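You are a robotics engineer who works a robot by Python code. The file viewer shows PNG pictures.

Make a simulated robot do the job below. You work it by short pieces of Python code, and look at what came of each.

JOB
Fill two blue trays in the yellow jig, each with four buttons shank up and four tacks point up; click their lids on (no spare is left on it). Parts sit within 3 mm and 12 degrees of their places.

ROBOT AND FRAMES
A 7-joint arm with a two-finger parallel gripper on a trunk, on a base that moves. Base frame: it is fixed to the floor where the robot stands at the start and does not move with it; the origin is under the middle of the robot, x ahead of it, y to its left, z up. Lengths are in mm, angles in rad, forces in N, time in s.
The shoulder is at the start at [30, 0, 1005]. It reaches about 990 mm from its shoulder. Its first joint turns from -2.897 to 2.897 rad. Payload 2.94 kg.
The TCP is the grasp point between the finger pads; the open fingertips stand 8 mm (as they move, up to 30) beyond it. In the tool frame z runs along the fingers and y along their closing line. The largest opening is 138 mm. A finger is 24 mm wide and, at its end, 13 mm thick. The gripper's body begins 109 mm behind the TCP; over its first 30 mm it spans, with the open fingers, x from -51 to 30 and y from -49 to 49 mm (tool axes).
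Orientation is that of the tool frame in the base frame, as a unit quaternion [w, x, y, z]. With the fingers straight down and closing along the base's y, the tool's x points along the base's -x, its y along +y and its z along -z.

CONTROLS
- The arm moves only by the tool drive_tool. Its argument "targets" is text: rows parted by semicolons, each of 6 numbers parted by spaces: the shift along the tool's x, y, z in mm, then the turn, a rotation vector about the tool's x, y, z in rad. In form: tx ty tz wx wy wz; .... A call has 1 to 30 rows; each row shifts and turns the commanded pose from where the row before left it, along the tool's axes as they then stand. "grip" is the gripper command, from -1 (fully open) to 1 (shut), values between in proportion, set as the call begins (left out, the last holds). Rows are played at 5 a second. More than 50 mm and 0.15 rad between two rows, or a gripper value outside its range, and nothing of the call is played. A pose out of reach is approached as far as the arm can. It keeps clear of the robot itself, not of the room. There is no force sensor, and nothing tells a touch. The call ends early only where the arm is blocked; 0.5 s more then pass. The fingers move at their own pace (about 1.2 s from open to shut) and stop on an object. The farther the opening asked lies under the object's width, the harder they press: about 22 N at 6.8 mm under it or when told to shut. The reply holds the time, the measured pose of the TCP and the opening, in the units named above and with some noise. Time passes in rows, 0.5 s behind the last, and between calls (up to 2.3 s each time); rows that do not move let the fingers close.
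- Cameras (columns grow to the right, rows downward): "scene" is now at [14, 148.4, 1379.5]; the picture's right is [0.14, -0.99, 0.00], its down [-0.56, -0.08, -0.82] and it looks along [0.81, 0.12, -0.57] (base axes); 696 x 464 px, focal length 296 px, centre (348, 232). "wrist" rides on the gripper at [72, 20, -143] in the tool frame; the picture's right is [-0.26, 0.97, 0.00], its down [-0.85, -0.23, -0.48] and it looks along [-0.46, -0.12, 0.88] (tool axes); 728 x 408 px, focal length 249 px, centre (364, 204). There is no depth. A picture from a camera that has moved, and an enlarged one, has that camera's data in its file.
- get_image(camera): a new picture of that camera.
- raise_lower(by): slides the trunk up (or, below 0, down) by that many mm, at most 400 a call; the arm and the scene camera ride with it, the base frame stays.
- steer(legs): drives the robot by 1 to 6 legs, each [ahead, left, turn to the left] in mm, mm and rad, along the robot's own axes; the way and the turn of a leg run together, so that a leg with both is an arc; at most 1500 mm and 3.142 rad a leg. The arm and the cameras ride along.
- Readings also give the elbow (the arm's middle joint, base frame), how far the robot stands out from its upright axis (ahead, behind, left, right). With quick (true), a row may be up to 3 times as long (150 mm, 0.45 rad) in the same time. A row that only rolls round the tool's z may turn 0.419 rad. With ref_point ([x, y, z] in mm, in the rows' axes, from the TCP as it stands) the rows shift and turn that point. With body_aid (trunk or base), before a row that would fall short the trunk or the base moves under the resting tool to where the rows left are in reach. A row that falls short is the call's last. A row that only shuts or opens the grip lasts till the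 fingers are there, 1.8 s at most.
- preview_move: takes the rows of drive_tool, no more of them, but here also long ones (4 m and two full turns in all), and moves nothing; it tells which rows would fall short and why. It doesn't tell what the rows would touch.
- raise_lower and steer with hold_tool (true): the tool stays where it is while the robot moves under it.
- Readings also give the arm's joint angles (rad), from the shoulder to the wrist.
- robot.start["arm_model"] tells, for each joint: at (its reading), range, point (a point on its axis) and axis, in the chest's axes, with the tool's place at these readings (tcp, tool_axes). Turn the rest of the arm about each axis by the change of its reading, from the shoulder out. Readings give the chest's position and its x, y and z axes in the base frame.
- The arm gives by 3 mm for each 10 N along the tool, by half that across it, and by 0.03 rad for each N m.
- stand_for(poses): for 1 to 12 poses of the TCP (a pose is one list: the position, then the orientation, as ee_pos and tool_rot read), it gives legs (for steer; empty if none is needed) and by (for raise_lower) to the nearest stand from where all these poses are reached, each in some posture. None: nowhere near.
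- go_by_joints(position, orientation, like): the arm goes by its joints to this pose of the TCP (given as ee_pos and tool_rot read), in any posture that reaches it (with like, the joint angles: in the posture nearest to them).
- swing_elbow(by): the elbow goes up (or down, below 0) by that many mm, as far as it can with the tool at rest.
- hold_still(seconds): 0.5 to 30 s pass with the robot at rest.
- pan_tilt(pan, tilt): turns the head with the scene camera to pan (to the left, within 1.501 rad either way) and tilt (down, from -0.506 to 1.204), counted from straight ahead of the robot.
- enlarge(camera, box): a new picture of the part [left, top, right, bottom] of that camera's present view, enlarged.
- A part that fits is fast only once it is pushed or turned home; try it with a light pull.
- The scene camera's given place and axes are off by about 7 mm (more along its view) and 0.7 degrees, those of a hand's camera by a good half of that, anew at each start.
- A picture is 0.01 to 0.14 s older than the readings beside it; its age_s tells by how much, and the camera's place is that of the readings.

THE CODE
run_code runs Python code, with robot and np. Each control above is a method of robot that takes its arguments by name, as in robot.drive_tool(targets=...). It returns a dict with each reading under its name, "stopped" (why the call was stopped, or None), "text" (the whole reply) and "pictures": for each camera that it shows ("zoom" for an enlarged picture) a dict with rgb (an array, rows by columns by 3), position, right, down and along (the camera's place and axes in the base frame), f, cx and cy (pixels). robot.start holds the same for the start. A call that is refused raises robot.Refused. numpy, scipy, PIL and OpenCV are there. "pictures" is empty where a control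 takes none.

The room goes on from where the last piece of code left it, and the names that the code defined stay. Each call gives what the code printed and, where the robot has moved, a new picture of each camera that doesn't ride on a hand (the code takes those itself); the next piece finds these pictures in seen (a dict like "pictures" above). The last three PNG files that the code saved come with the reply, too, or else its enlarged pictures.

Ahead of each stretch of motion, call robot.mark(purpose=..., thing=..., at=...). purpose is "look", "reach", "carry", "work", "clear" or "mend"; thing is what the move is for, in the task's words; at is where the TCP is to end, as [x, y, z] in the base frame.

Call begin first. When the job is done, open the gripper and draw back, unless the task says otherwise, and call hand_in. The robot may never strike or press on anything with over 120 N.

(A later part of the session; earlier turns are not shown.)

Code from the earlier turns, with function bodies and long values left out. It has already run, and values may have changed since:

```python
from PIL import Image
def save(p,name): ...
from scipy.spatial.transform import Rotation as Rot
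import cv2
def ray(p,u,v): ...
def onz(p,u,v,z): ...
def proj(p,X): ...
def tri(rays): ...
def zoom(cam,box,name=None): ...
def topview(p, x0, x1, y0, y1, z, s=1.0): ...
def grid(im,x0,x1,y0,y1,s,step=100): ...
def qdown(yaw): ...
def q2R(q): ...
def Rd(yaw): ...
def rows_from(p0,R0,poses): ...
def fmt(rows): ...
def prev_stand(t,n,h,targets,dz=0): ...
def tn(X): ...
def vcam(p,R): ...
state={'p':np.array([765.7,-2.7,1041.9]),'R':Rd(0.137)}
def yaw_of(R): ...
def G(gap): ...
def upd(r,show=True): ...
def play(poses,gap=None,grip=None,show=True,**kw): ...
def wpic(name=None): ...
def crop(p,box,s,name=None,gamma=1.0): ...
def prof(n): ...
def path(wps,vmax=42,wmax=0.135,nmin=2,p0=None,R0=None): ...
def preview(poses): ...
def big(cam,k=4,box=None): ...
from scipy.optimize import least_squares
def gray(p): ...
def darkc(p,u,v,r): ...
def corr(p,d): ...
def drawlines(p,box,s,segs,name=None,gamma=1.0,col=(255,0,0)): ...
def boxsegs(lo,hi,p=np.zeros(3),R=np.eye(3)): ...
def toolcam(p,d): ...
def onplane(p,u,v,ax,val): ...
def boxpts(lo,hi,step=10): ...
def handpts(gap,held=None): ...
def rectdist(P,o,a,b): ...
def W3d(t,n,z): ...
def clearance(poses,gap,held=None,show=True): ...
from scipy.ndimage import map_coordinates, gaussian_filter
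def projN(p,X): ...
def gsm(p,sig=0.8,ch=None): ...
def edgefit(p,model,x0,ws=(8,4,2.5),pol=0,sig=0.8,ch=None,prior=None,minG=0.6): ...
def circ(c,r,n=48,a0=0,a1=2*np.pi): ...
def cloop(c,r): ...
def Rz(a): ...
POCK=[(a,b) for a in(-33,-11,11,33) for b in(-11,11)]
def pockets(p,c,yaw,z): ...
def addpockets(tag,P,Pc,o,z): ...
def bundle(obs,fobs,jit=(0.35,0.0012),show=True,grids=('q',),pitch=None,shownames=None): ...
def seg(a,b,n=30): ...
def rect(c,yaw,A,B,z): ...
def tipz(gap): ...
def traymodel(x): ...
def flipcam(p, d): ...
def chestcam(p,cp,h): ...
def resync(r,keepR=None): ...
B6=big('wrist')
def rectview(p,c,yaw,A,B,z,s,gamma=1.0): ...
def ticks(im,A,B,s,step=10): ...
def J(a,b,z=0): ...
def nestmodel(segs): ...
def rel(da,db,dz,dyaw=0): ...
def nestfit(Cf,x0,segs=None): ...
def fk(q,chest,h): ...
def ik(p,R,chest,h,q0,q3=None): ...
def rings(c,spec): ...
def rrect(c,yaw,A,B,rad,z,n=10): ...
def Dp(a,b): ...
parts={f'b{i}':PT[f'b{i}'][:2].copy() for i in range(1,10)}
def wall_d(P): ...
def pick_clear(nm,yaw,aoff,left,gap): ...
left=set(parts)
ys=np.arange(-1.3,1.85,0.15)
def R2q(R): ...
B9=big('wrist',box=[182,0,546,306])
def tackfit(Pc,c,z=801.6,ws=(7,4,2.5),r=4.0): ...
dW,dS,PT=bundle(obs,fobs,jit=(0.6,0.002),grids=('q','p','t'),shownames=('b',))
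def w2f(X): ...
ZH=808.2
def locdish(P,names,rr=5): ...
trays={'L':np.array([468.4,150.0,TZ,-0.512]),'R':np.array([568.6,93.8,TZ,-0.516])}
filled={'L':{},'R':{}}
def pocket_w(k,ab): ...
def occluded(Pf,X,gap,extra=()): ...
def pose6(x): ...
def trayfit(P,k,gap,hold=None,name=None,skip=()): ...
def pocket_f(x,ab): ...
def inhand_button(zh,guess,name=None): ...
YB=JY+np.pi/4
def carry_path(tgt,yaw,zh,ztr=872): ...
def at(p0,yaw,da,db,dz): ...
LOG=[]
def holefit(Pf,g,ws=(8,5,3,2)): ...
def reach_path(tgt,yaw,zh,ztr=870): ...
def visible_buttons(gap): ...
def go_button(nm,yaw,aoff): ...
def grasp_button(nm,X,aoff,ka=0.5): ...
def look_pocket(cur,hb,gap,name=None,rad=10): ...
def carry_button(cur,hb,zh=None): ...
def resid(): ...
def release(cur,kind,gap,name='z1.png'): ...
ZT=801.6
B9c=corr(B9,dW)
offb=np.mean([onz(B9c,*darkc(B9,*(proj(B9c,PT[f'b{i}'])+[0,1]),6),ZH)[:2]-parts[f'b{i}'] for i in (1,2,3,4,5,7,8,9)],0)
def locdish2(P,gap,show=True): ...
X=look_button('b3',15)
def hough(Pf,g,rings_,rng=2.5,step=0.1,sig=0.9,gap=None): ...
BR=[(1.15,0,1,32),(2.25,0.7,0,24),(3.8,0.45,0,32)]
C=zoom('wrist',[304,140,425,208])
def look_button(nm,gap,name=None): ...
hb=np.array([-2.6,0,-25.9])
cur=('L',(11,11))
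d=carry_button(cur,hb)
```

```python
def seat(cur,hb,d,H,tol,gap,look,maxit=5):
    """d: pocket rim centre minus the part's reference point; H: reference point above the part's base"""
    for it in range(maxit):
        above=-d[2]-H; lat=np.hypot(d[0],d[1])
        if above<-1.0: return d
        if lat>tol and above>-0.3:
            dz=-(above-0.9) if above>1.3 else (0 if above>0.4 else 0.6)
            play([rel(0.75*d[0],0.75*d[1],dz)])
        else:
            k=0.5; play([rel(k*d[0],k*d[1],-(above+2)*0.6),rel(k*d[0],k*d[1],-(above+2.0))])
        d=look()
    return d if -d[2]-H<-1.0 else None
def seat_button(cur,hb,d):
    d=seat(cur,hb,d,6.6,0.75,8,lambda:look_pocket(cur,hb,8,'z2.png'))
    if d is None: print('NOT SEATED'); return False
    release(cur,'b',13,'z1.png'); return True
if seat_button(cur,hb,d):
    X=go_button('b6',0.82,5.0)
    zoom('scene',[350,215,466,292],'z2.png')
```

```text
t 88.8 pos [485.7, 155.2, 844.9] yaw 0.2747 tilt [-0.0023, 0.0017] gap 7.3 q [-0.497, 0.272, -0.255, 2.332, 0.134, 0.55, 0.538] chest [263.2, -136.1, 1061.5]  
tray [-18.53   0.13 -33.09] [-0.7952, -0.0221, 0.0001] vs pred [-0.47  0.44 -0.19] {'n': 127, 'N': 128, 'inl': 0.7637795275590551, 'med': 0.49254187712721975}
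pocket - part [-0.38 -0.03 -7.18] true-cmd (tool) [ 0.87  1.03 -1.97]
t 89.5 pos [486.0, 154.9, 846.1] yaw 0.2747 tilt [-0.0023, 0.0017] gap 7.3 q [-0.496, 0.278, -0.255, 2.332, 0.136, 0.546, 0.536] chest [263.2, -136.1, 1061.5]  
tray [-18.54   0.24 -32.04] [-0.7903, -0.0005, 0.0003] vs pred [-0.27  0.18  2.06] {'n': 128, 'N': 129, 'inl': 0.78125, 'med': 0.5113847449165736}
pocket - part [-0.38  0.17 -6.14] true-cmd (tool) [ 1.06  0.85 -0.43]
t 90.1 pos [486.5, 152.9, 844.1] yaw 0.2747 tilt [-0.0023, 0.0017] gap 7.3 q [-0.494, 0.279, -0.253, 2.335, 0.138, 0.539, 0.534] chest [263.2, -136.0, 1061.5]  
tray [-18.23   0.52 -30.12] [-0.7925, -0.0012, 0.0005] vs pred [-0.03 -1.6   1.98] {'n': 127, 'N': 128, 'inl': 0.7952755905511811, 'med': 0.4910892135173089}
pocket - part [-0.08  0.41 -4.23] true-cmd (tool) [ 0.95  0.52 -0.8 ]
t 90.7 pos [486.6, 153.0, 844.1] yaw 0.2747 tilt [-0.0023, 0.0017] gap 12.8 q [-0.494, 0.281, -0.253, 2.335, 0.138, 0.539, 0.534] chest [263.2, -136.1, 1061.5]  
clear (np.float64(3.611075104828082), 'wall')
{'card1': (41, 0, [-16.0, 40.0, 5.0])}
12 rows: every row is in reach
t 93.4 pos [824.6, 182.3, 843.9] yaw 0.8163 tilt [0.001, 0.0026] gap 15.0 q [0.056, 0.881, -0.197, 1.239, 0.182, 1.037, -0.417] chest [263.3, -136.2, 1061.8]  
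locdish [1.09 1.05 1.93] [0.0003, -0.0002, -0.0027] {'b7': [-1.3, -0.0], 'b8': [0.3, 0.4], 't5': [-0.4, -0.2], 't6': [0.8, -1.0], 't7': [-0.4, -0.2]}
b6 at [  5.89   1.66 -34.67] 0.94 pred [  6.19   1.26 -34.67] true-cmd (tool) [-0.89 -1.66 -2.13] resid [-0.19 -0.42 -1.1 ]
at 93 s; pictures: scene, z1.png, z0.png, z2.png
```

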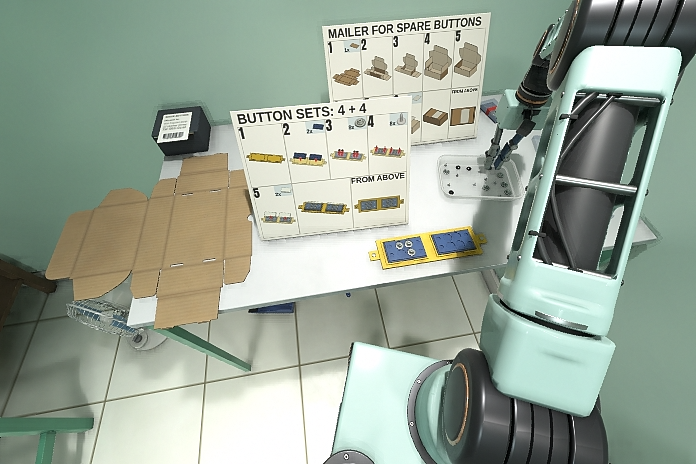

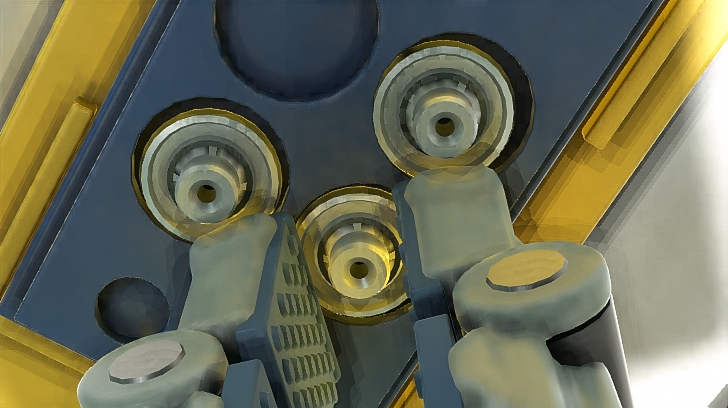

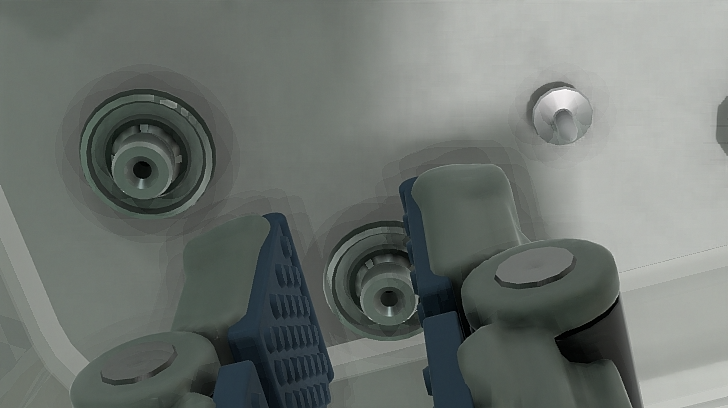

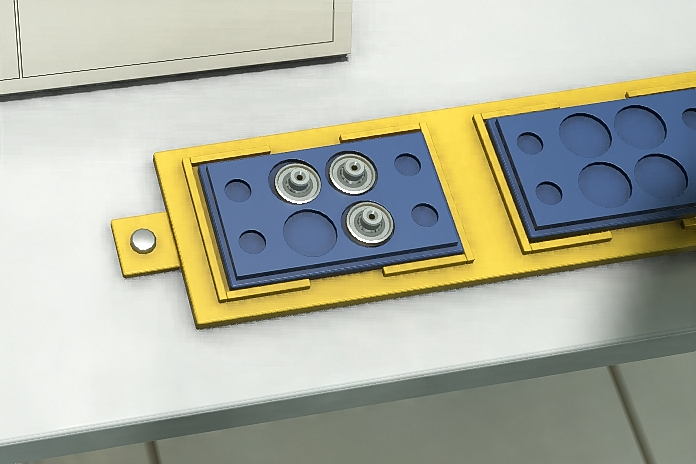

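```python
def trayfit(P,k,gap,hold=None,name=None,skip=()):
    Pf=flipcam(P,dW); y=yaw_of(state['R']); tp=0.5*(state['m']+state['p']); x0=np.r_[Rz(-y)@(trays[k][:3]-tp)+[0,0,1],trays[k][3]-y]
    Pm=[];Tm=[]
    for ab in POCK:
        if (ab in filled[k]) or ab in skip: continue
        bigp=abs(ab[0])<20; p_,t_=circ([ab[0],ab[1],0],9.87 if bigp else 4.88,64 if bigp else 48); Pm.append(p_);Tm.append(t_)
    for ab in POCK:   # near half of the rim of a pocket that holds a button
        if filled[k].get(ab)=='b':
            p_,t_=circ([ab[0],ab[1],0],9.87,64); w=p_-[ab[0],ab[1],0]; tc=Rz(-x0[3])@(Pf['position']-x0[:3])-[ab[0],ab[1],0]; tc=tc[:2]/np.linalg.norm(tc[:2])
            m=(w[:,:2]@tc)>6; Pm.append(p_[m]);Tm.append(t_[m])
    Pm=np.vstack(Pm);Tm=np.vstack(Tm); ex=[]
    if hold is not None: ex.append((hold[0]-[hold[1],hold[1],0],hold[0]+[hold[1],hold[1],5]))
    for ab,kind in filled[k].items():
        c=Rz(x0[3])@[ab[0],ab[1],0]+x0[:3]; w=4.5 if kind=='b' else 2; ex.append((c-[w,w,0],c+[w,w,7.5]))
    ok=~occluded(Pf,Pm@Rz(x0[3]).T+x0[:3],gap,ex); Pm=Pm[ok];Tm=Tm[ok]
    model=lambda x:(Pm@Rz(x[3]).T+x[:3],Tm@Rz(x[3]).T)
    prior=lambda x:np.r_[(x[2]-x0[2])/1.0,(x[3]-x0[3])/0.01]
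    best=None
    for da,db in[(0,0),(1.3,0),(-1.3,0),(0,1.3),(0,-1.3)]:
        x,q=edgefit(Pf,model,x0+[da,db,0,0],ws=(6,4,2.5,2,1.5),prior=prior); sc=q['n']*q['inl']
        if best is None or sc>best[0]: best=(sc,x,q)
        if sc>0.88*q['N']: break
    _,x,q=best
    if name:
        a=crop(Pf,[0,0,728,408],2,None,0.6).copy()
        for u,v in projN(Pf,model(x)[0]): cv2.circle(a,(int(round((u*2-.5)*16)),int(round((v*2-.5)*16))),16,(255,0,0),-1,cv2.LINE_AA,4)
        Image.fromarray(a).save(name)
    print('tray',x[:3],round(x[3],4),'n',q['n'],q['N'],'inl %.2f med %.2f'%(q['inl'],q['med']))
    return np.r_[x,0,0]
def grasp_button(nm,X,aoff,ka=0.5):
    dz=X[2]+25.3; da=ka*(X[0]-aoff); db=0.7*X[1]
    play([rel(da,db,dz*0.45),rel(da,db,dz*0.85),rel(da,db,dz)])
    X=look_button(nm,15,'z0.png')
    ok=abs(X[1])<2.2 and -26.7<X[2]<-23.5 and abs(X[0]-aoff)<2.3
    if not ok: print('NOT CLOSING'); return None
    r=play([rel(0,0,0)],grip=1)
    C=zoom('wrist',[304,140,425,208],'z1.png'); Xh,sc=hough(flipcam(C,dW),[X[0],0,X[2]],BR,1.2); print('in hand',Xh,sc)
    assert 6<r['finger_gap']<8.5
    left.discard(nm)
    return np.array([Xh[0],0.0,X[2]])
FF={'L':np.array([0.6,0.9,-1.2]),'R':np.array([0.3,0.5,-1.0])}
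def carry_button(cur,hb):
    tgt=pocket_w(*cur)-Rz(YB)@(np.r_[hb[:2],0]+FF[cur[0]])
    zh=tgt[2]-hb[2]+6.6+2.5
    ps=carry_path(tgt,YB,zh); cl=clearance(ps,8); t=preview(ps)
    assert 'every row' in t and min([v[0] for v in cl.values()])>15
    robot.mark(purpose='carry',thing='button to the %s tray'%{'L':'left','R':'right'}[cur[0]],at=[float(tgt[0]),float(tgt[1]),843])
    play(ps); return look_pocket(cur,hb,8,'z2.png')
hb=grasp_button('b6',X,5.0)
if hb is not None:
    cur=('L',(-11,-11)); d=carry_button(cur,hb)
```

```text
t 94.2 pos [823.8, 182.7, 836.4] yaw 0.8145 tilt [0.001, 0.0026] gap 15.0 q [0.056, 0.894, -0.195, 1.244, 0.183, 1.018, -0.415] chest [263.1, -136.1, 1061.8]  
locdish [ 1.45  0.54 -0.23] [0.0001, -0.0004, -0.0058] {'b7': [0.0, -0.2], 'b8': [-0.4, 1.4], 't6': [0.2, -0.5], 't7': [0.9, 0.3]}
b6 at [  6.75   0.22 -28.39] 0.92 pred [  6.45  -0.28 -28.39] true-cmd (tool) [-2.2  -1.38  0.96] resid [-0.89 -0.72  0.77]
NOT CLOSING
at 94 s; pictures: scene, z0.png
```

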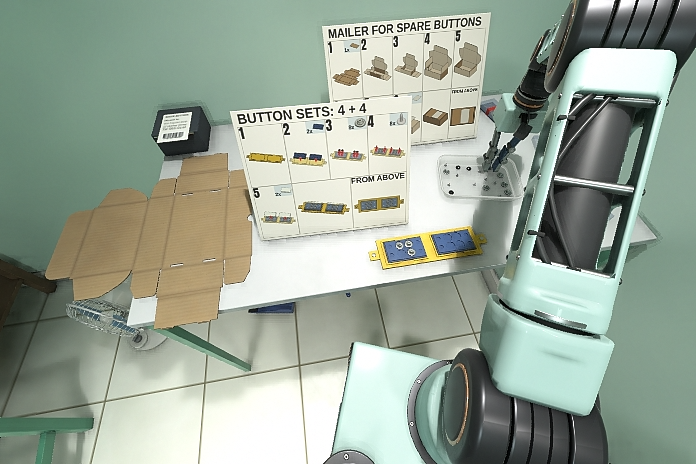

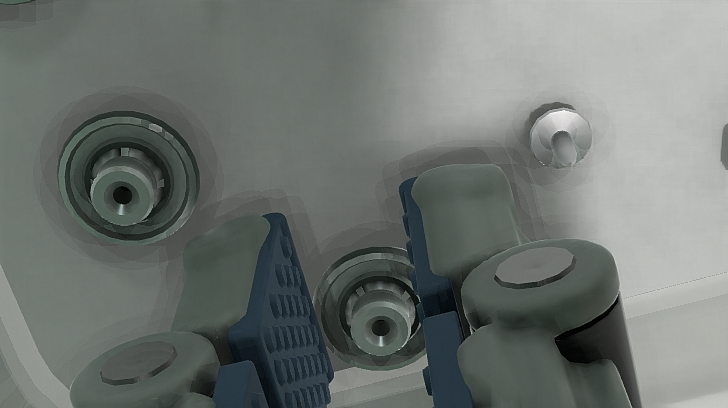

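```python
B9c=corr(B9,dW); new={}
for i in (1,2,3,4,5,7,8,9):
    g=np.r_[parts[f'b{i}']+offb,ZH]; X_,sc=hough(B9c,g,BR,0.8,0.04,sig=0.7); new[f'b{i}']=X_[:2]; print(i,(X_-g)[:2],round(sc,2),end='; ')
o2=np.mean([new[k]-parts[k] for k in new],0); print(o2)
for k in new: parts[k]=new[k]-o2
def locdish2(P,gap,show=True):
    Pf=flipcam(P,dW); O=[];X=[];S=[];N=[]
    R=Rz(-yaw_of(state['R'])); tp=0.5*(state['m']+state['p']); tf=lambda Xw:R@(np.array(Xw)-tp)
    for k in sorted(left):
        if k[0]=='k': continue
        Xf=tf(np.r_[parts[k],ZH if k[0]=='b' else ZT]); rr=3 if k[0]=='b' else 4.5
        if occluded(Pf,circ(Xf,rr,8)[0],gap).any(): continue
        if k[0]=='b':
            Xh,sc=hough(Pf,Xf,BR,3.0,0.15,sig=0.7); Xh,sc=hough(Pf,Xh,BR,0.2,0.03,sig=0.7); s=0.35
            if sc<0.6: continue
        else:
            Xh,sc=hough(Pf,Xf,[(3.92,0,0,48)],3.0,0.15,sig=0.7); x,q=tackfit(Pf,Xh,Xf[2],ws=(2.5,2),r=3.92)
            if q['n']*q['inl']<28: continue
            Xh=np.r_[x[:2],Xf[2]]; s=0.8
        O.append(proj(Pf,Xh));X.append(Xf);S.append(s);N.append(k)
    if not O: return tf
    O=np.array(O);X=np.array(X);S=np.array(S)[:,None]
    def res(x):
        r_=((projN(Pf,X@Rot.from_rotvec(x[3:]).as_matrix().T+x[:3])-O)/S).ravel()
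        return np.r_[r_/np.sqrt(np.sqrt(1+(r_/1.5)**2)),x[:2]/1.5,x[2]/1.0,x[3:5]/0.002,x[5]/0.004]
    s=least_squares(res,np.zeros(6)); sd=np.sqrt(np.linalg.inv(s.jac.T@s.jac)[2,2])
    if show: print('locdish',s.x[:3],'sdz %.2f'%sd,np.round(s.x[3:],4).tolist(),dict(zip(N,np.round(s.fun[:-6].reshape(-1,2)*S,1).tolist())))
    return lambda Xw: Rot.from_rotvec(s.x[3:]).apply(tf(Xw))+s.x[:3]
def look_button(nm,gap,name=None):
    C2=zoom('wrist',[243,80,486,216]); f=locdish2(C2,gap); X=f(np.r_[parts[nm],ZH])
    C=zoom('wrist',[304,140,425,208],name); Xh,sc=hough(flipcam(C,dW),X,BR)
    y=yaw_of(state['R']); err=np.r_[parts[nm],ZH]-Rz(y)@Xh-state['p']
    print(nm,'at',Xh,round(sc,2),'pred',X,'true-cmd (tool)',Rz(-y)@err,'resid',resid()); LOG.append((nm,state['p'].copy(),y,err)); return Xh
X=look_button('b6',15,'z0.png')
```

```text
1 [-0.04 -0.12] 0.98; 2 [-0.04 -0.08] 0.97; 3 [-0.08  0.  ] 0.89; 4 [ 0.04 -0.04] 0.88; 5 [0.04 0.  ] 0.89; 7 [0.2  0.12] 0.99; 8 [ 0.08 -0.04] 1.0; 9 [0.08 0.08] 1.0; [0.49 0.22]
locdish [0.93 1.01 1.04] sdz 0.32 [-0.0001, 0.0007, 0.0025] {'b7': [-0.2, 0.2], 'b8': [-0.2, -0.4], 'b9': [0.5, 0.2], 't6': [0.5, -1.4], 't7': [-0.4, 0.2]}
b6 at [  6.02   0.43 -26.78] 0.93 pred [  5.92   0.23 -26.78] true-cmd (tool) [-1.46 -1.59 -0.66] resid [-0.89 -0.72  0.77]
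at 94 s; pictures: z0.png
```

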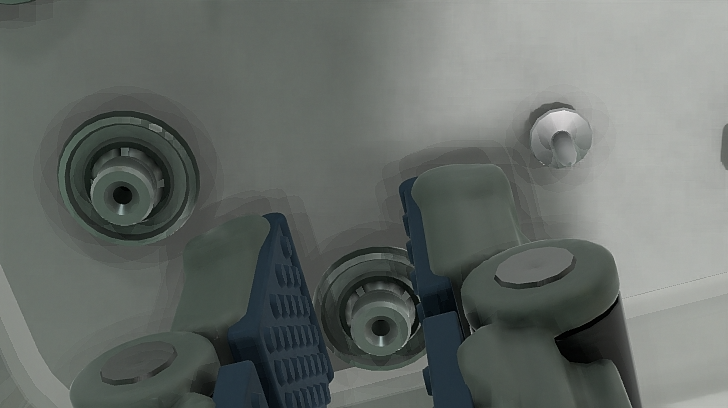

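```python
def close_button(nm,aoff):
    X=look_button(nm,15,'z0.png')
    ok=abs(X[1])<2.2 and -26.7<X[2]<-23.5 and abs(X[0]-aoff)<2.3
    if not ok: print('NOT CLOSING'); return None
    r=play([rel(0,0,0)],grip=1)
    C=zoom('wrist',[304,140,425,208],'z1.png'); Xh,sc=hough(flipcam(C,dW),[X[0],0,X[2]],BR,1.2); print('in hand',Xh,sc)
    assert 6<r['finger_gap']<8.5
    left.discard(nm)
    return np.array([Xh[0],0.0,X[2]])
def grasp_button(nm,X,aoff,ka=0.5):
    dz=X[2]+25.0; da=ka*(X[0]-aoff); db=0.7*X[1]
    play([rel(da,db,dz*0.45),rel(da,db,dz*0.85),rel(da,db,dz)])
    return close_button(nm,aoff)
play([rel(0.8,0.2,-1.5)])
hb=close_button('b6',5.0)
if hb is not None:
    cur=('L',(-11,-11)); d=carry_button(cur,hb)
```

```text
t 94.6 pos [825.0, 183.4, 834.7] yaw 0.8145 tilt [0.0029, 0.0034] gap 15.0 q [0.054, 0.897, -0.195, 1.239, 0.183, 1.019, -0.414] chest [263.2, -136.1, 1061.8]  
locdish [ 0.97  0.56 -0.51] sdz 0.43 [0.0001, 0.0002, 0.0019] {'b7': [-0.2, 0.2], 'b8': [0.2, -0.1], 't6': [0.2, -1.2], 't7': [-0.2, 0.5]}
b6 at [  5.3    0.07 -26.73] 0.94 pred [  4.9   -0.13 -26.73] true-cmd (tool) [-1.54 -1.43  0.79] resid [-0.36 -1.32  0.57]
NOT CLOSING
at 95 s; pictures: scene, z0.png
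```

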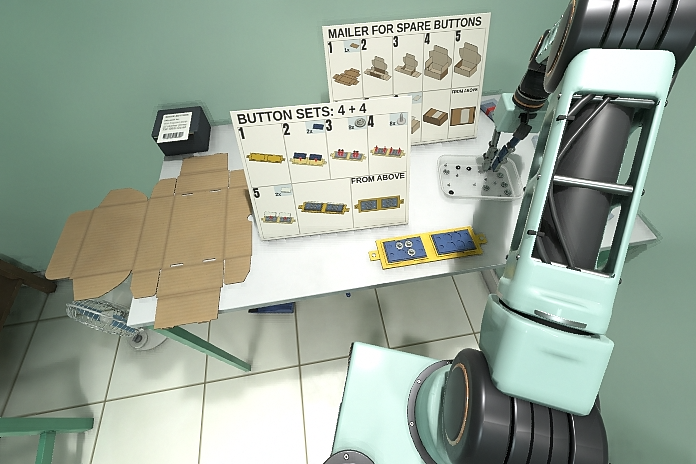

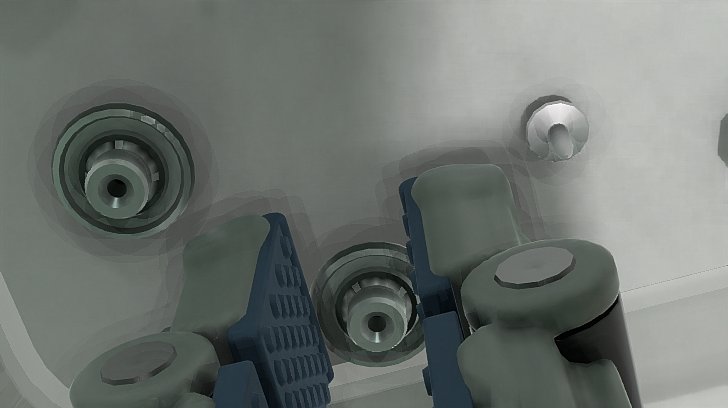

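```python
r=play([rel(0,0,0)],grip=1)
C=zoom('wrist',[304,140,425,208],'z1.png'); Xh,sc=hough(flipcam(C,dW),[5.1,0,-26.2],BR,1.2); print('in hand',Xh,sc)
if 6<r['finger_gap']<8.5:
    left.discard('b6'); hb=np.array([Xh[0],0,-26.2])
    cur=('L',(-11,-11)); d=carry_button(cur,hb)
```

```text
t 95.4 pos [825.0, 183.8, 834.6] yaw 0.8164 tilt [-0.0037, -0.0016] gap 7.8 q [0.052, 0.902, -0.197, 1.229, 0.18, 1.03, -0.408] chest [263.1, -136.2, 1061.8]  
in hand [  5.   -0.3 -26.2] 0.7851754814753498
{'card1': (52, 7, [-16.0, 37.0, 4.0])}
13 rows: every row is in reach
t 98.3 pos [447.6, 142.4, 847.9] yaw 0.2770 tilt [0.0017, 0.0023] gap 7.8 q [-0.564, 0.202, -0.236, 2.428, 0.091, 0.517, 0.651] chest [263.2, -136.0, 1061.8]  
tray [ 21.04   0.96 -36.14] -0.7934 n 43 43 inl 0.98 med 0.24
pocket - part [ 0.48  1.08 -9.94] true-cmd (tool) [ 0.12 -0.18 -0.36]
at 98 s; pictures: scene, z1.png, z2.png
```

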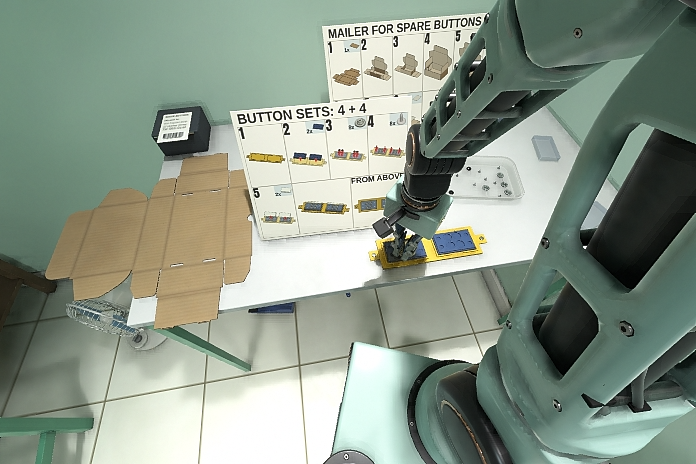

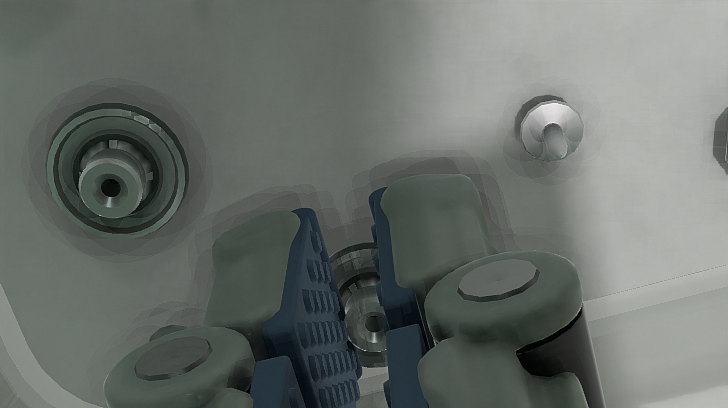

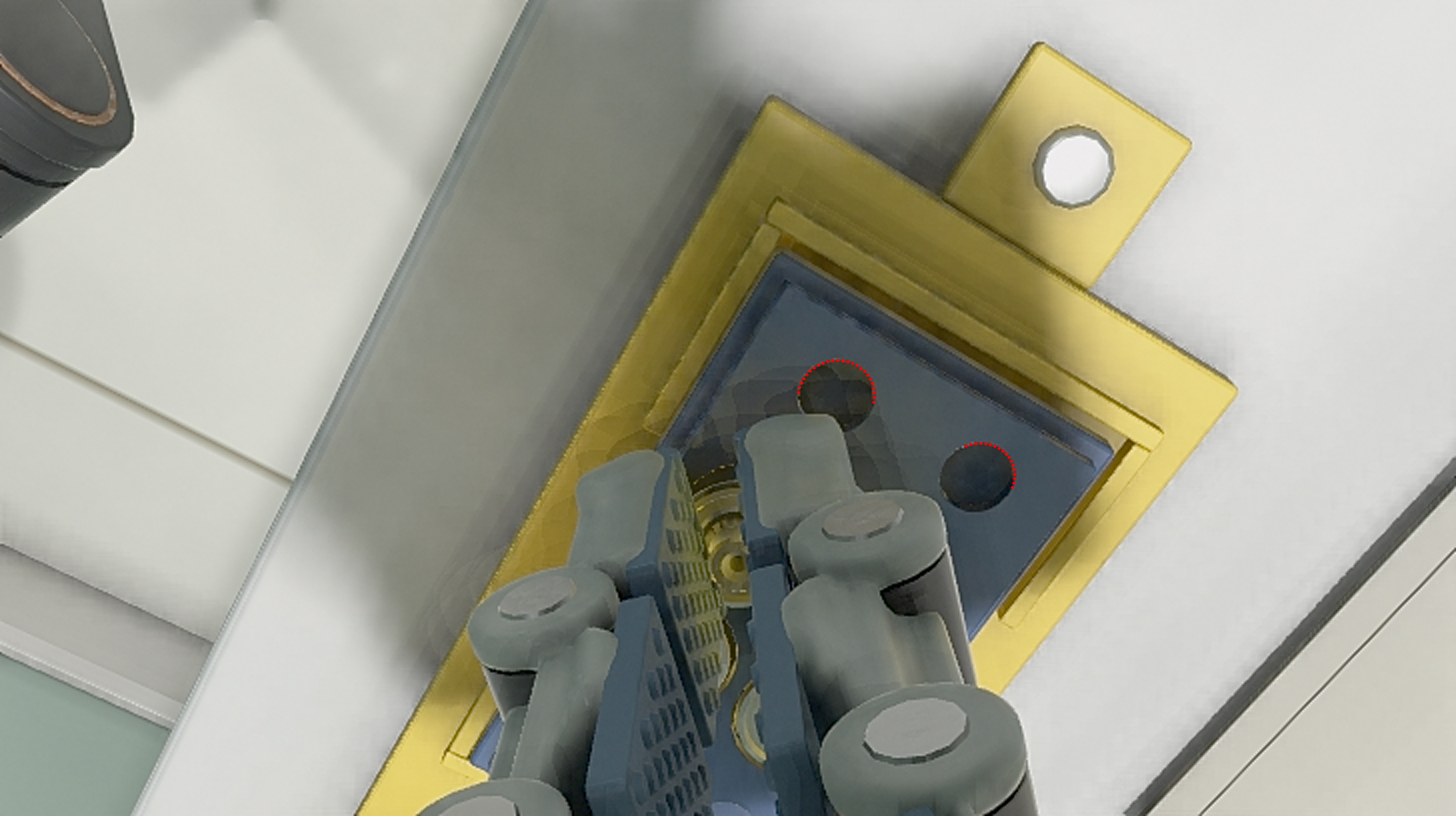

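```python
from matplotlib.path import Path as MPath
```

```text
Traceback (most recent call last):
  File "code81", line 1, in <module>
    from matplotlib.path import Path as MPath
ModuleNotFoundError: No module named 'matplotlib'
at 98 s; pictures: none, as the robot has not moved
```

```python
LF=np.array([(380,1300),(440,860),(470,615),(500,585),(565,565),(578,480),(600,462),(660,447),(680,449),(700,520),(730,620),(730,1300)],float)
RF=np.array([(750,1300),(745,600),(735,437),(750,420),(800,412),(835,420),(855,490),(900,490),(940,510),(950,590),(972,690),(1010,705),(1030,760),(1080,1300)],float)
def hand_occ(Pf,X,gap,margin=6):
    uv=projN(Pf,X); w=np.c_[(uv[:,0]-Pf['cx'])/Pf['f']*1493.4+726,(uv[:,1]-Pf['cy'])/Pf['f']*1493.4+624]
    s=(gap-7.6)/2*8.8*np.array([0.98,-0.2]); out=np.zeros(len(X),bool)
    for poly in(LF-s,RF+s):
        c=poly.astype(np.float32).reshape(-1,1,2); out|=np.array([cv2.pointPolygonTest(c,(float(a),float(b)),True)>-margin for a,b in w])
    H,W=Pf['rgb'].shape[:2]
    return out|(uv[:,0]<10)|(uv[:,1]<10)|(uv[:,0]>W-10)|(uv[:,1]>H-10)
def box_occ(Pf,X,B):
    o=Pf['position']; D=X-o; occ=np.zeros(len(X),bool)
    with np.errstate(divide='ignore',invalid='ignore'):
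        for lo,hi in B:
            t0=(lo-o)/D; t1=(hi-o)/D; tn_=np.minimum(t0,t1).max(1); tf=np.maximum(t0,t1).min(1); occ|=(tn_<tf)&(tn_<1)&(tf>0)
    return occ
def occluded(Pf,X,gap,extra=()): return hand_occ(Pf,X,gap,12)|box_occ(Pf,X,extra)
def trayfit(P,k,gap,hold=None,name=None,skip=()):
    Pf=flipcam(P,dW); y=yaw_of(state['R']); tp=0.5*(state['m']+state['p']); x0=np.r_[Rz(-y)@(trays[k][:3]-tp)+[0,0,1],trays[k][3]-y]
    Pm=[];Tm=[]
    for ab in POCK:
        bigp=abs(ab[0])<20; p_,t_=circ([ab[0],ab[1],0],9.87 if bigp else 4.88,64 if bigp else 48)
        if ab in filled[k]:
            w=p_-[ab[0],ab[1],0]; tc=Rz(-x0[3])@(Pf['position']-x0[:3])-[ab[0],ab[1],0]; tc=tc[:2]/np.linalg.norm(tc[:2])
            m=(w[:,:2]@tc)>6 if bigp else np.ones(len(w),bool); p_=p_[m];t_=t_[m]
        Pm.append(p_);Tm.append(t_)
    for a,b,n in[((-42,-23),(-42,23),30),((42,-23),(42,23),30),((-41,24),(41,24),40),((-41,-24),(41,-24),40)]:
        p_,t_=seg(list(a)+[0],list(b)+[0],n); Pm.append(p_*[BOSS[0]/42,BOSS[1]/24,1]);Tm.append(t_)
    Pm=np.vstack(Pm);Tm=np.vstack(Tm); ex=[]
    if hold is not None: ex.append((hold[0]-[hold[1],hold[1],0],hold[0]+[hold[1],hold[1],5]))
    for ab,kind in filled[k].items():
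        c=Rz(x0[3])@[ab[0],ab[1],0]+x0[:3]; w=4.5 if kind=='b' else 2; ex.append((c-[w,w,0],c+[w,w,7.5]))
    ok=~occluded(Pf,Pm@Rz(x0[3]).T+x0[:3],gap,ex); Pm=Pm[ok];Tm=Tm[ok]
    model=lambda x:(Pm@Rz(x[3]).T+x[:3],Tm@Rz(x[3]).T)
    prior=lambda x:np.r_[(x[2]-x0[2])/1.0,(x[3]-x0[3])/0.01]
    best=None
    for da,db in[(0,0),(1.3,0),(-1.3,0),(0,1.3),(0,-1.3)]:
        x,q=edgefit(Pf,model,x0+[da,db,0,0],ws=(6,4,2.5,2,1.5),prior=prior); sc=q['n']*q['inl']
        if best is None or sc>best[0]: best=(sc,x,q)
        if sc>0.88*q['N']: break
    _,x,q=best
    if name:
        a=crop(Pf,[0,0,728,408],2,None,0.6).copy()
        for u,v in projN(Pf,model(x)[0]): cv2.circle(a,(int(round((u*2-.5)*16)),int(round((v*2-.5)*16))),16,(255,0,0),-1,cv2.LINE_AA,4)
        Image.fromarray(a).save(name)
    print('tray',x[:3],round(x[3],4),'n',q['n'],q['N'],'inl %.2f med %.2f'%(q['inl'],q['med']))
    return np.r_[x,0,0]
# boss size from the earlier close picture
B6f=flipcam(B6,dW); x,q=edgefit(B6f,traymodel,[0,0,-23.5,0],ws=(5,3,2))
def bm(y):
    S=[seg([-y[0],-22,0],[-y[0],22,0]),seg([y[1],-22,0],[y[1],22,0]),seg([-40,y[2],0],[40,y[2],0]),seg([-40,-y[3],0],[40,-y[3],0])]
    return np.vstack([s[0] for s in S])@Rz(x[3]).T+x[:3],np.vstack([s[1] for s in S])
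print(edgefit(B6f,bm,[42,42,24,24],ws=(3,2)))
BOSS=(42.0,24.0)
d=look_pocket(cur,hb,8,'z2.png')
```

```text
(array([41.86, 41.81, 24.03, 23.93]), {'n': 114, 'N': 120, 'inl': 0.9824561403508771, 'med': 0.05165234664922879})
tray [ 20.87   1.14 -35.38] -0.787 n 118 134 inl 0.96 med 0.28
pocket - part [ 0.31  1.16 -9.18] true-cmd (tool) [ 0.29 -0.26 -1.12]
at 98 s; pictures: z2.png
```

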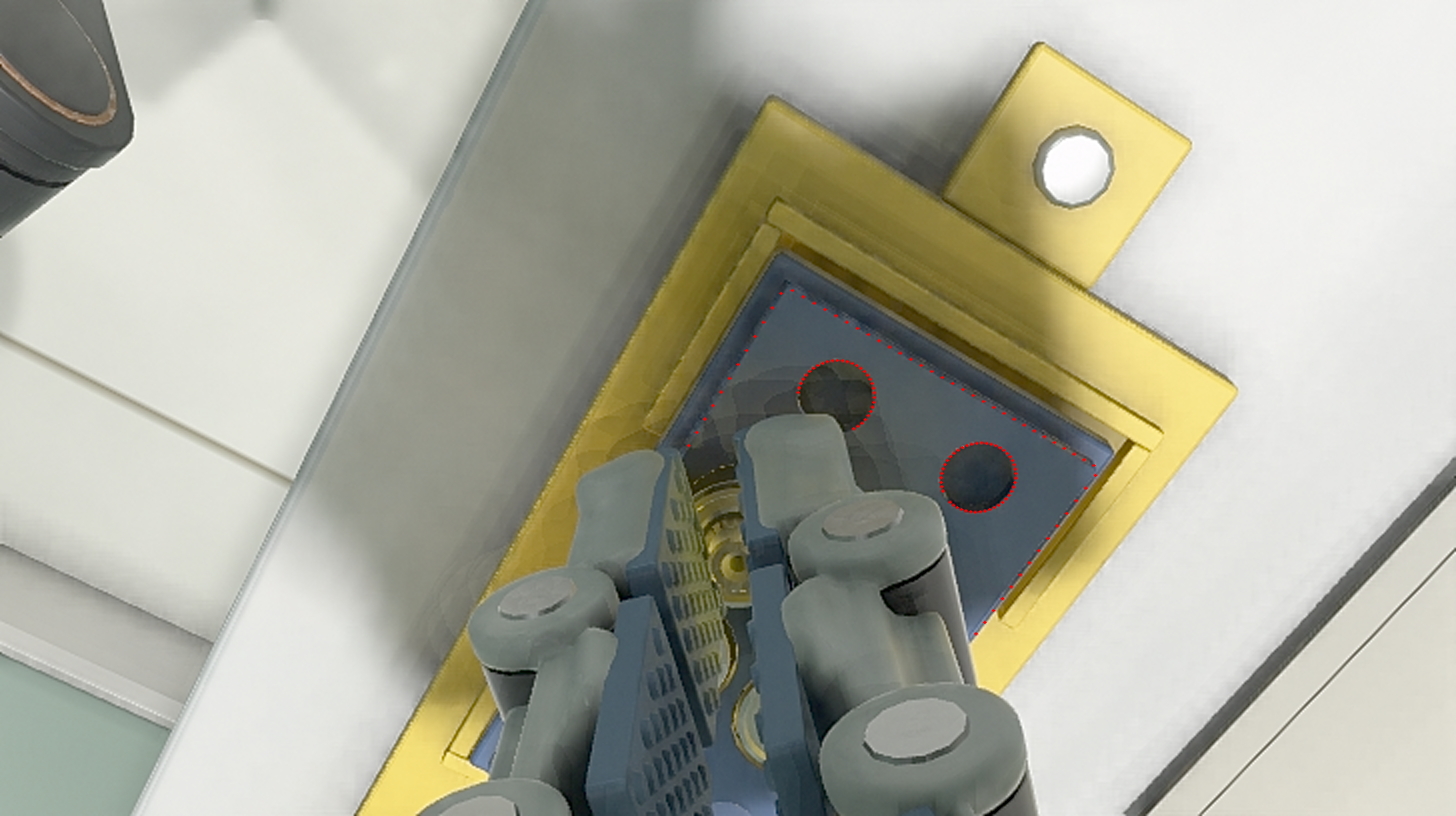

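```python
BOSS=(41.85,23.97); hb[1]=-0.2; d[1]+=0.2
print(ys)
L=set(left)
for nm,ao in(('b7',0),('b8',0),('b8',3),('b5',-4.5),('b9',4.5)):
    print(nm,ao,' '.join('%4.1f'%pick_clear(nm,y,ao,L,15)[0] for y in ys))
    if nm=='b7' or ao!=0: L.discard(nm)
if seat_button(cur,hb,d):
    X=go_button('b7',-0.6,1.0)
    zoom('scene',[350,215,466,292],'z2.png')
```

```text
[-1.3  -1.15 -1.   -0.85 -0.7  -0.55 -0.4  -0.25 -0.1   0.05  0.2   0.35  0.5   0.65  0.8   0.95  1.1   1.25  1.4   1.55  1.7   1.85]
b7 0  0.6  2.1  3.2  3.8  3.7  3.1  2.0  0.6  1.0 -0.1 -0.7 -0.8 -0.4  0.6  2.1  1.1 -0.1 -0.7 -0.8 -0.4  0.5  0.6
b8 0 -1.7 -1.4 -0.1  1.1  1.7  1.8  1.1 -0.9 -2.6 -3.7 -4.3 -4.4 -4.0 -3.0 -1.5 -2.5 -3.6 -4.3 -4.4 -4.0 -3.1 -1.6
b8 3  0.8  0.9 -0.0  1.1  1.7  1.8  1.2  0.1 -1.6 -2.8 -2.5 -3.0 -3.0 -2.4 -1.4 -2.8 -4.4 -5.5 -6.0 -6.0 -5.4 -4.2
b5 -4.5  6.3  5.0  4.7  6.9  6.9  5.8  4.1  1.9  2.8  5.6  6.1  7.0  7.4  4.9  4.8  4.8  2.7  1.9  4.3  1.7  2.9  5.0
b9 4.5 -1.3  0.9  1.3  1.7  1.8 -0.3 -1.8 -2.9 -3.3 -3.9 -5.0 -5.7 -5.9 -5.6 -5.2 -6.6 -8.2 -9.5 -10.2 -10.3 -9.9 -8.8
t 98.8 pos [448.8, 144.1, 846.6] yaw 0.2770 tilt [0.0017, 0.0023] gap 7.8 q [-0.562, 0.211, -0.232, 2.426, 0.096, 0.511, 0.649] chest [263.2, -136.0, 1061.8]  
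tray [ 20.17  -0.38 -32.45] -0.7873 n 112 126 inl 0.93 med 0.48
pocket - part [-0.38 -0.15 -6.25] true-cmd (tool) [ 0.75  0.23 -2.37]
t 99.5 pos [448.9, 145.1, 845.0] yaw 0.2770 tilt [0.0017, 0.0023] gap 7.8 q [-0.56, 0.218, -0.23, 2.428, 0.101, 0.501, 0.644] chest [263.2, -136.0, 1061.8]  
tray [ 20.4   -0.56 -30.72] -0.7905 n 96 121 inl 0.95 med 0.31
pocket - part [-0.15 -0.28 -4.52] true-cmd (tool) [ 0.71  0.44 -2.46]
t 100.1 pos [447.7, 144.3, 844.3] yaw 0.2728 tilt [0.002, 0.0003] gap 12.8 q [-0.562, 0.216, -0.232, 2.426, 0.101, 0.504, 0.651] chest [263.2, -136.0, 1061.8]  
clear (np.float64(3.4045644199078033), 't8')
{'card1': (49, 2, [-16.0, 40.0, 5.0])}
13 rows: every row is in reach
t 103.0 pos [828.1, 148.7, 844.4] yaw -0.5992 tilt [0.0006, 0.0019] gap 15.0 q [-0.049, 0.887, -0.452, 1.302, 0.405, 1.042, 0.813] chest [262.8, -137.7, 1063.3]  
locdish [0.45 0.06 0.35] sdz 0.38 [0.0002, 0.0003, -0.0016] {'b5': [0.2, -0.1], 'b9': [0.1, 0.2], 't5': [-1.2, 0.1], 't6': [-0.9, -0.7], 't7': [0.3, 0.9], 't9': [-0.5, -1.5]}
b7 at [  0.77   0.94 -36.15] 0.96 pred [  1.07   0.94 -36.15] true-cmd (tool) [ 0.23 -0.94 -0.65] resid [ 0.75 -1.74 -0.6 ]
at 103 s; pictures: scene, z1.png, z0.png, z2.png
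```

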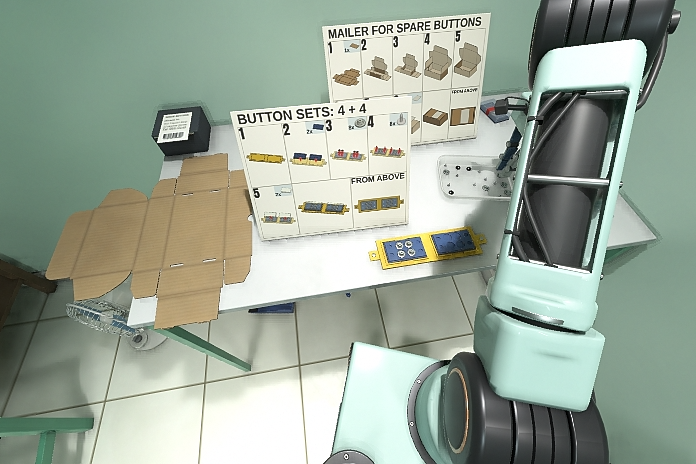

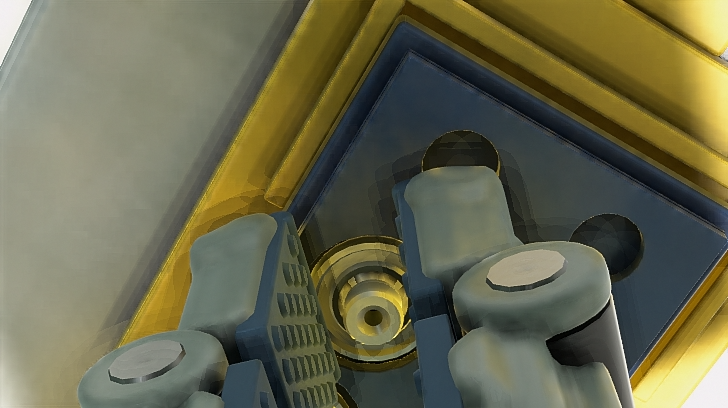

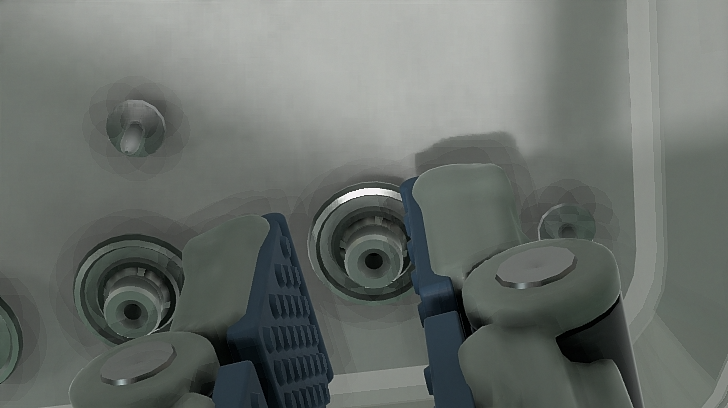

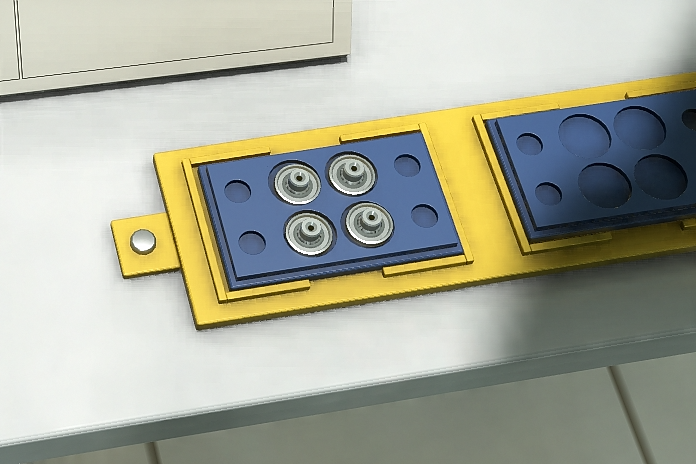

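```python
def close_button(nm,aoff,gap=15):
    X=look_button(nm,gap,'z0.png')
    ok=abs(X[1])<2.2 and -26.9<X[2]<-23.5 and abs(X[0]-aoff)<2.3
    if not ok: print('NOT CLOSING'); return None
    r=play([rel(0,0,0)],grip=1)
    C=zoom('wrist',[304,140,425,208],'z1.png'); Xh,sc=hough(flipcam(C,dW),[X[0],0,X[2]],BR,1.2); print('in hand',Xh,sc)
    assert 6<r['finger_gap']<8.5
    left.discard(nm)
    return np.array([Xh[0],-0.2,X[2]])
def grasp_button(nm,X,aoff,ka=0.5,gap=15):
    dz=X[2]+24.7; da=ka*(X[0]-aoff); db=0.7*(X[1]+0.2)
    play([rel(da,db,dz*0.45),rel(da,db,dz*0.85),rel(da,db,dz)])
    return close_button(nm,aoff,gap)
hb=grasp_button('b7',X,1.0)
if hb is not None:
    cur=('R',(-11,11)); d=carry_button(cur,hb)
    ok=seat_button(cur,hb,d)
```

```text
t 103.9 pos [827.0, 151.3, 834.8] yaw -0.5992 tilt [0.0018, 0.0057] gap 15.0 q [-0.047, 0.901, -0.447, 1.307, 0.412, 1.021, 0.81] chest [262.5, -137.8, 1063.4]  
locdish [-0.64  0.7   0.1 ] sdz 0.26 [-0.0004, 0.0, -0.0009] {'b5': [0.2, 0.2], 'b7': [0.1, 0.4], 'b9': [0.1, -0.1], 't5': [-1.3, -0.9], 't6': [-0.9, -1.2], 't9': [-0.4, -1.8]}
b7 at [  1.03   0.3  -25.87] 0.94 pred [  1.23   0.4  -25.87] true-cmd (tool) [ 0.09 -1.1   0.53] resid [-1.5  -1.02  1.25]
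t 109.1 pos [826.9, 151.3, 834.4] yaw -0.6011 tilt [0.0025, 0.0013] gap 7.0 q [-0.047, 0.902, -0.447, 1.304, 0.41, 1.023, 0.812] chest [262.6, -137.8, 1063.3]  
in hand [  1.33  -0.2  -25.87] 0.7965428236114593
{'card1': (65, 10, [0.0, 37.0, 4.0])}
11 rows: every row is in reach
t 111.7 pos [563.8, 106.4, 847.5] yaw 0.2728 tilt [-0.002, -0.0003] gap 7.0 q [-0.264, 0.309, -0.284, 2.272, 0.157, 0.579, 0.264] chest [262.9, -137.6, 1063.3]  
tray [  2.05 -13.26 -35.46] -0.7937 n 263 279 inl 0.94 med 0.28
pocket - part [ 0.85  2.49 -9.58] true-cmd (tool) [-0.55 -1.99 -0.52]
t 112.1 pos [562.6, 108.3, 847.3] yaw 0.2728 tilt [-0.002, -0.0003] gap 7.0 q [-0.267, 0.318, -0.283, 2.269, 0.162, 0.576, 0.267] chest [262.8, -137.5, 1063.3]  
tray [  1.44 -16.08 -33.46] -0.7923 n 267 282 inl 0.97 med 0.26
pocket - part [ 0.22 -0.33 -7.59] true-cmd (tool) [-0.55 -1.04 -0.43]
t 112.8 pos [563.1, 108.0, 842.9] yaw 0.2728 tilt [-0.002, -0.0003] gap 7.0 q [-0.262, 0.326, -0.279, 2.269, 0.168, 0.565, 0.26] chest [262.8, -137.7, 1063.3]  
tray [  0.99 -15.67 -30.08] -0.7919 n 265 278 inl 0.98 med 0.28
pocket - part [-0.24  0.09 -4.2 ] true-cmd (tool) [-0.21 -1.29 -0.83]
t 113.4 pos [563.4, 108.1, 842.8] yaw 0.2728 tilt [-0.002, -0.0003] gap 12.5 q [-0.262, 0.326, -0.279, 2.269, 0.168, 0.565, 0.258] chest [262.8, -137.7, 1063.3]
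at 113 s; pictures: scene, z0.png, z2.png, z1.png
```

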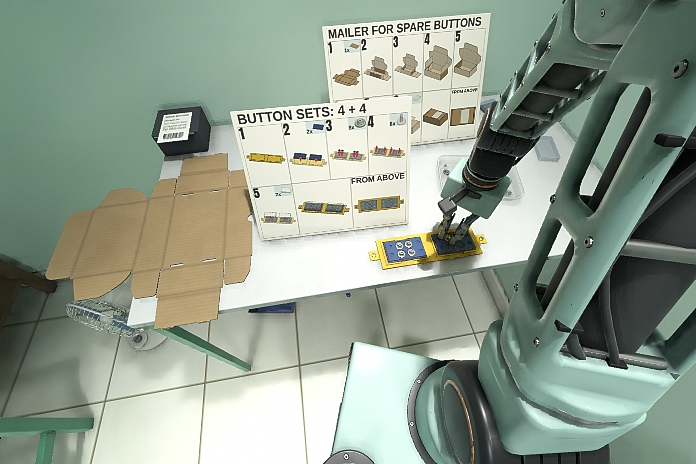

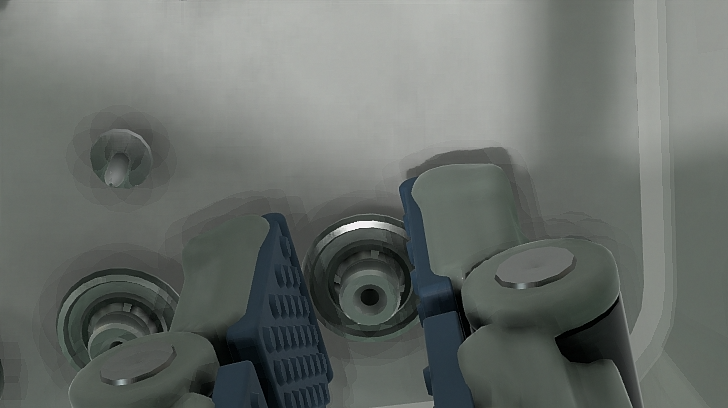

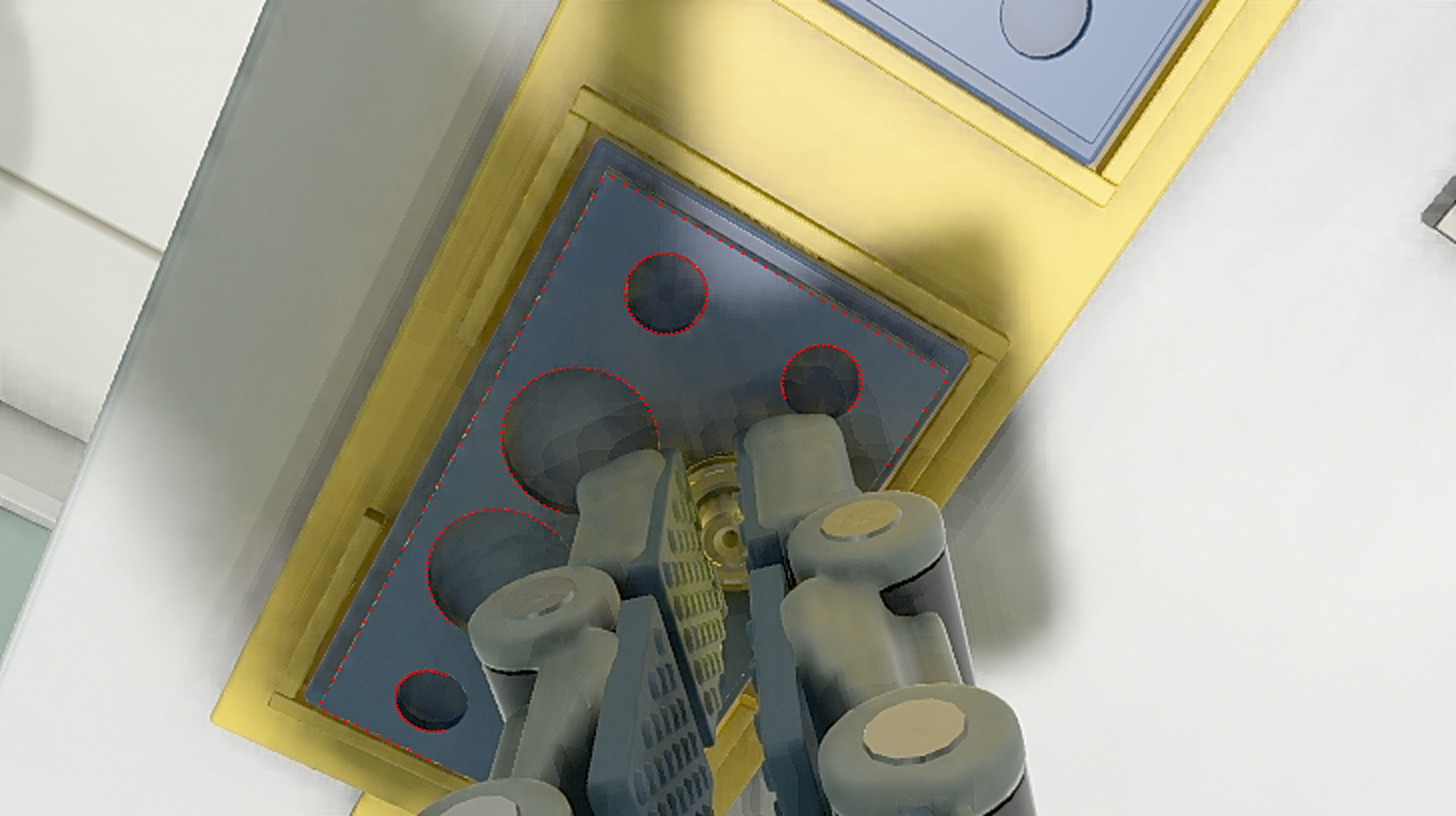

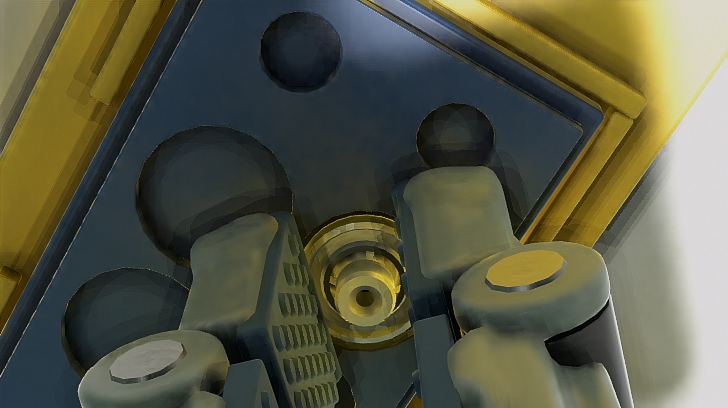

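```python
FF['R']=np.array([-0.3,-1.3,-0.6]); trays['R'][3]=-0.519
def go_button(nm,yaw,aoff,gap=15):
    print('clear',pick_clear(nm,yaw,aoff,left,gap))
    tgt=np.r_[parts[nm],0]-Rz(yaw)@[aoff,-0.2,0]+[0.6,0.3,0]
    ps=reach_path(tgt,yaw,844.5); cl=clearance(ps,15); t=preview(ps)
    assert 'every row' in t and min([v[0] for v in cl.values()]+[99])>15
    robot.mark(purpose='reach',thing='button',at=[float(tgt[0]),float(tgt[1]),834])
    play(ps,gap=gap) if abs(state['r']['finger_gap']-gap)>1.5 else play(ps)
    return look_button(nm,gap,'z0.png')
X=go_button('b8',-0.62,1.5,13)
zoom('scene',[395,205,511,282],'z2.png');
```

```text
clear (np.float64(2.804796379597267), 'b9')
{'card1': (67, 0, [0.0, 40.0, 5.0])}
11 rows: every row is in reach
t 115.9 pos [809.3, 123.6, 843.4] yaw -0.6239 tilt [-0.0044, -0.0007] gap 12.5 q [-0.059, 0.824, -0.473, 1.44, 0.417, 0.983, 0.78] chest [263.1, -137.1, 1062.6]  
locdish [0.76 0.74 0.2 ] sdz 0.41 [0.0002, 0.0002, -0.0018] {'b5': [-1.2, -1.4], 'b8': [0.5, 0.3], 't5': [-0.2, 1.1], 't6': [-0.1, 0.1], 't7': [0.9, 0.9], 't8': [-1.1, -0.9], 't9': [0.4, -1.6]}
b8 at [  1.06   0.06 -35.55] 0.97 pred [  1.56   0.16 -35.55] true-cmd (tool) [ 0.13 -0.85 -0.75] resid [ 0.76 -0.42 -1.1 ]
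at 116 s; pictures: scene, z0.png, z2.png
```

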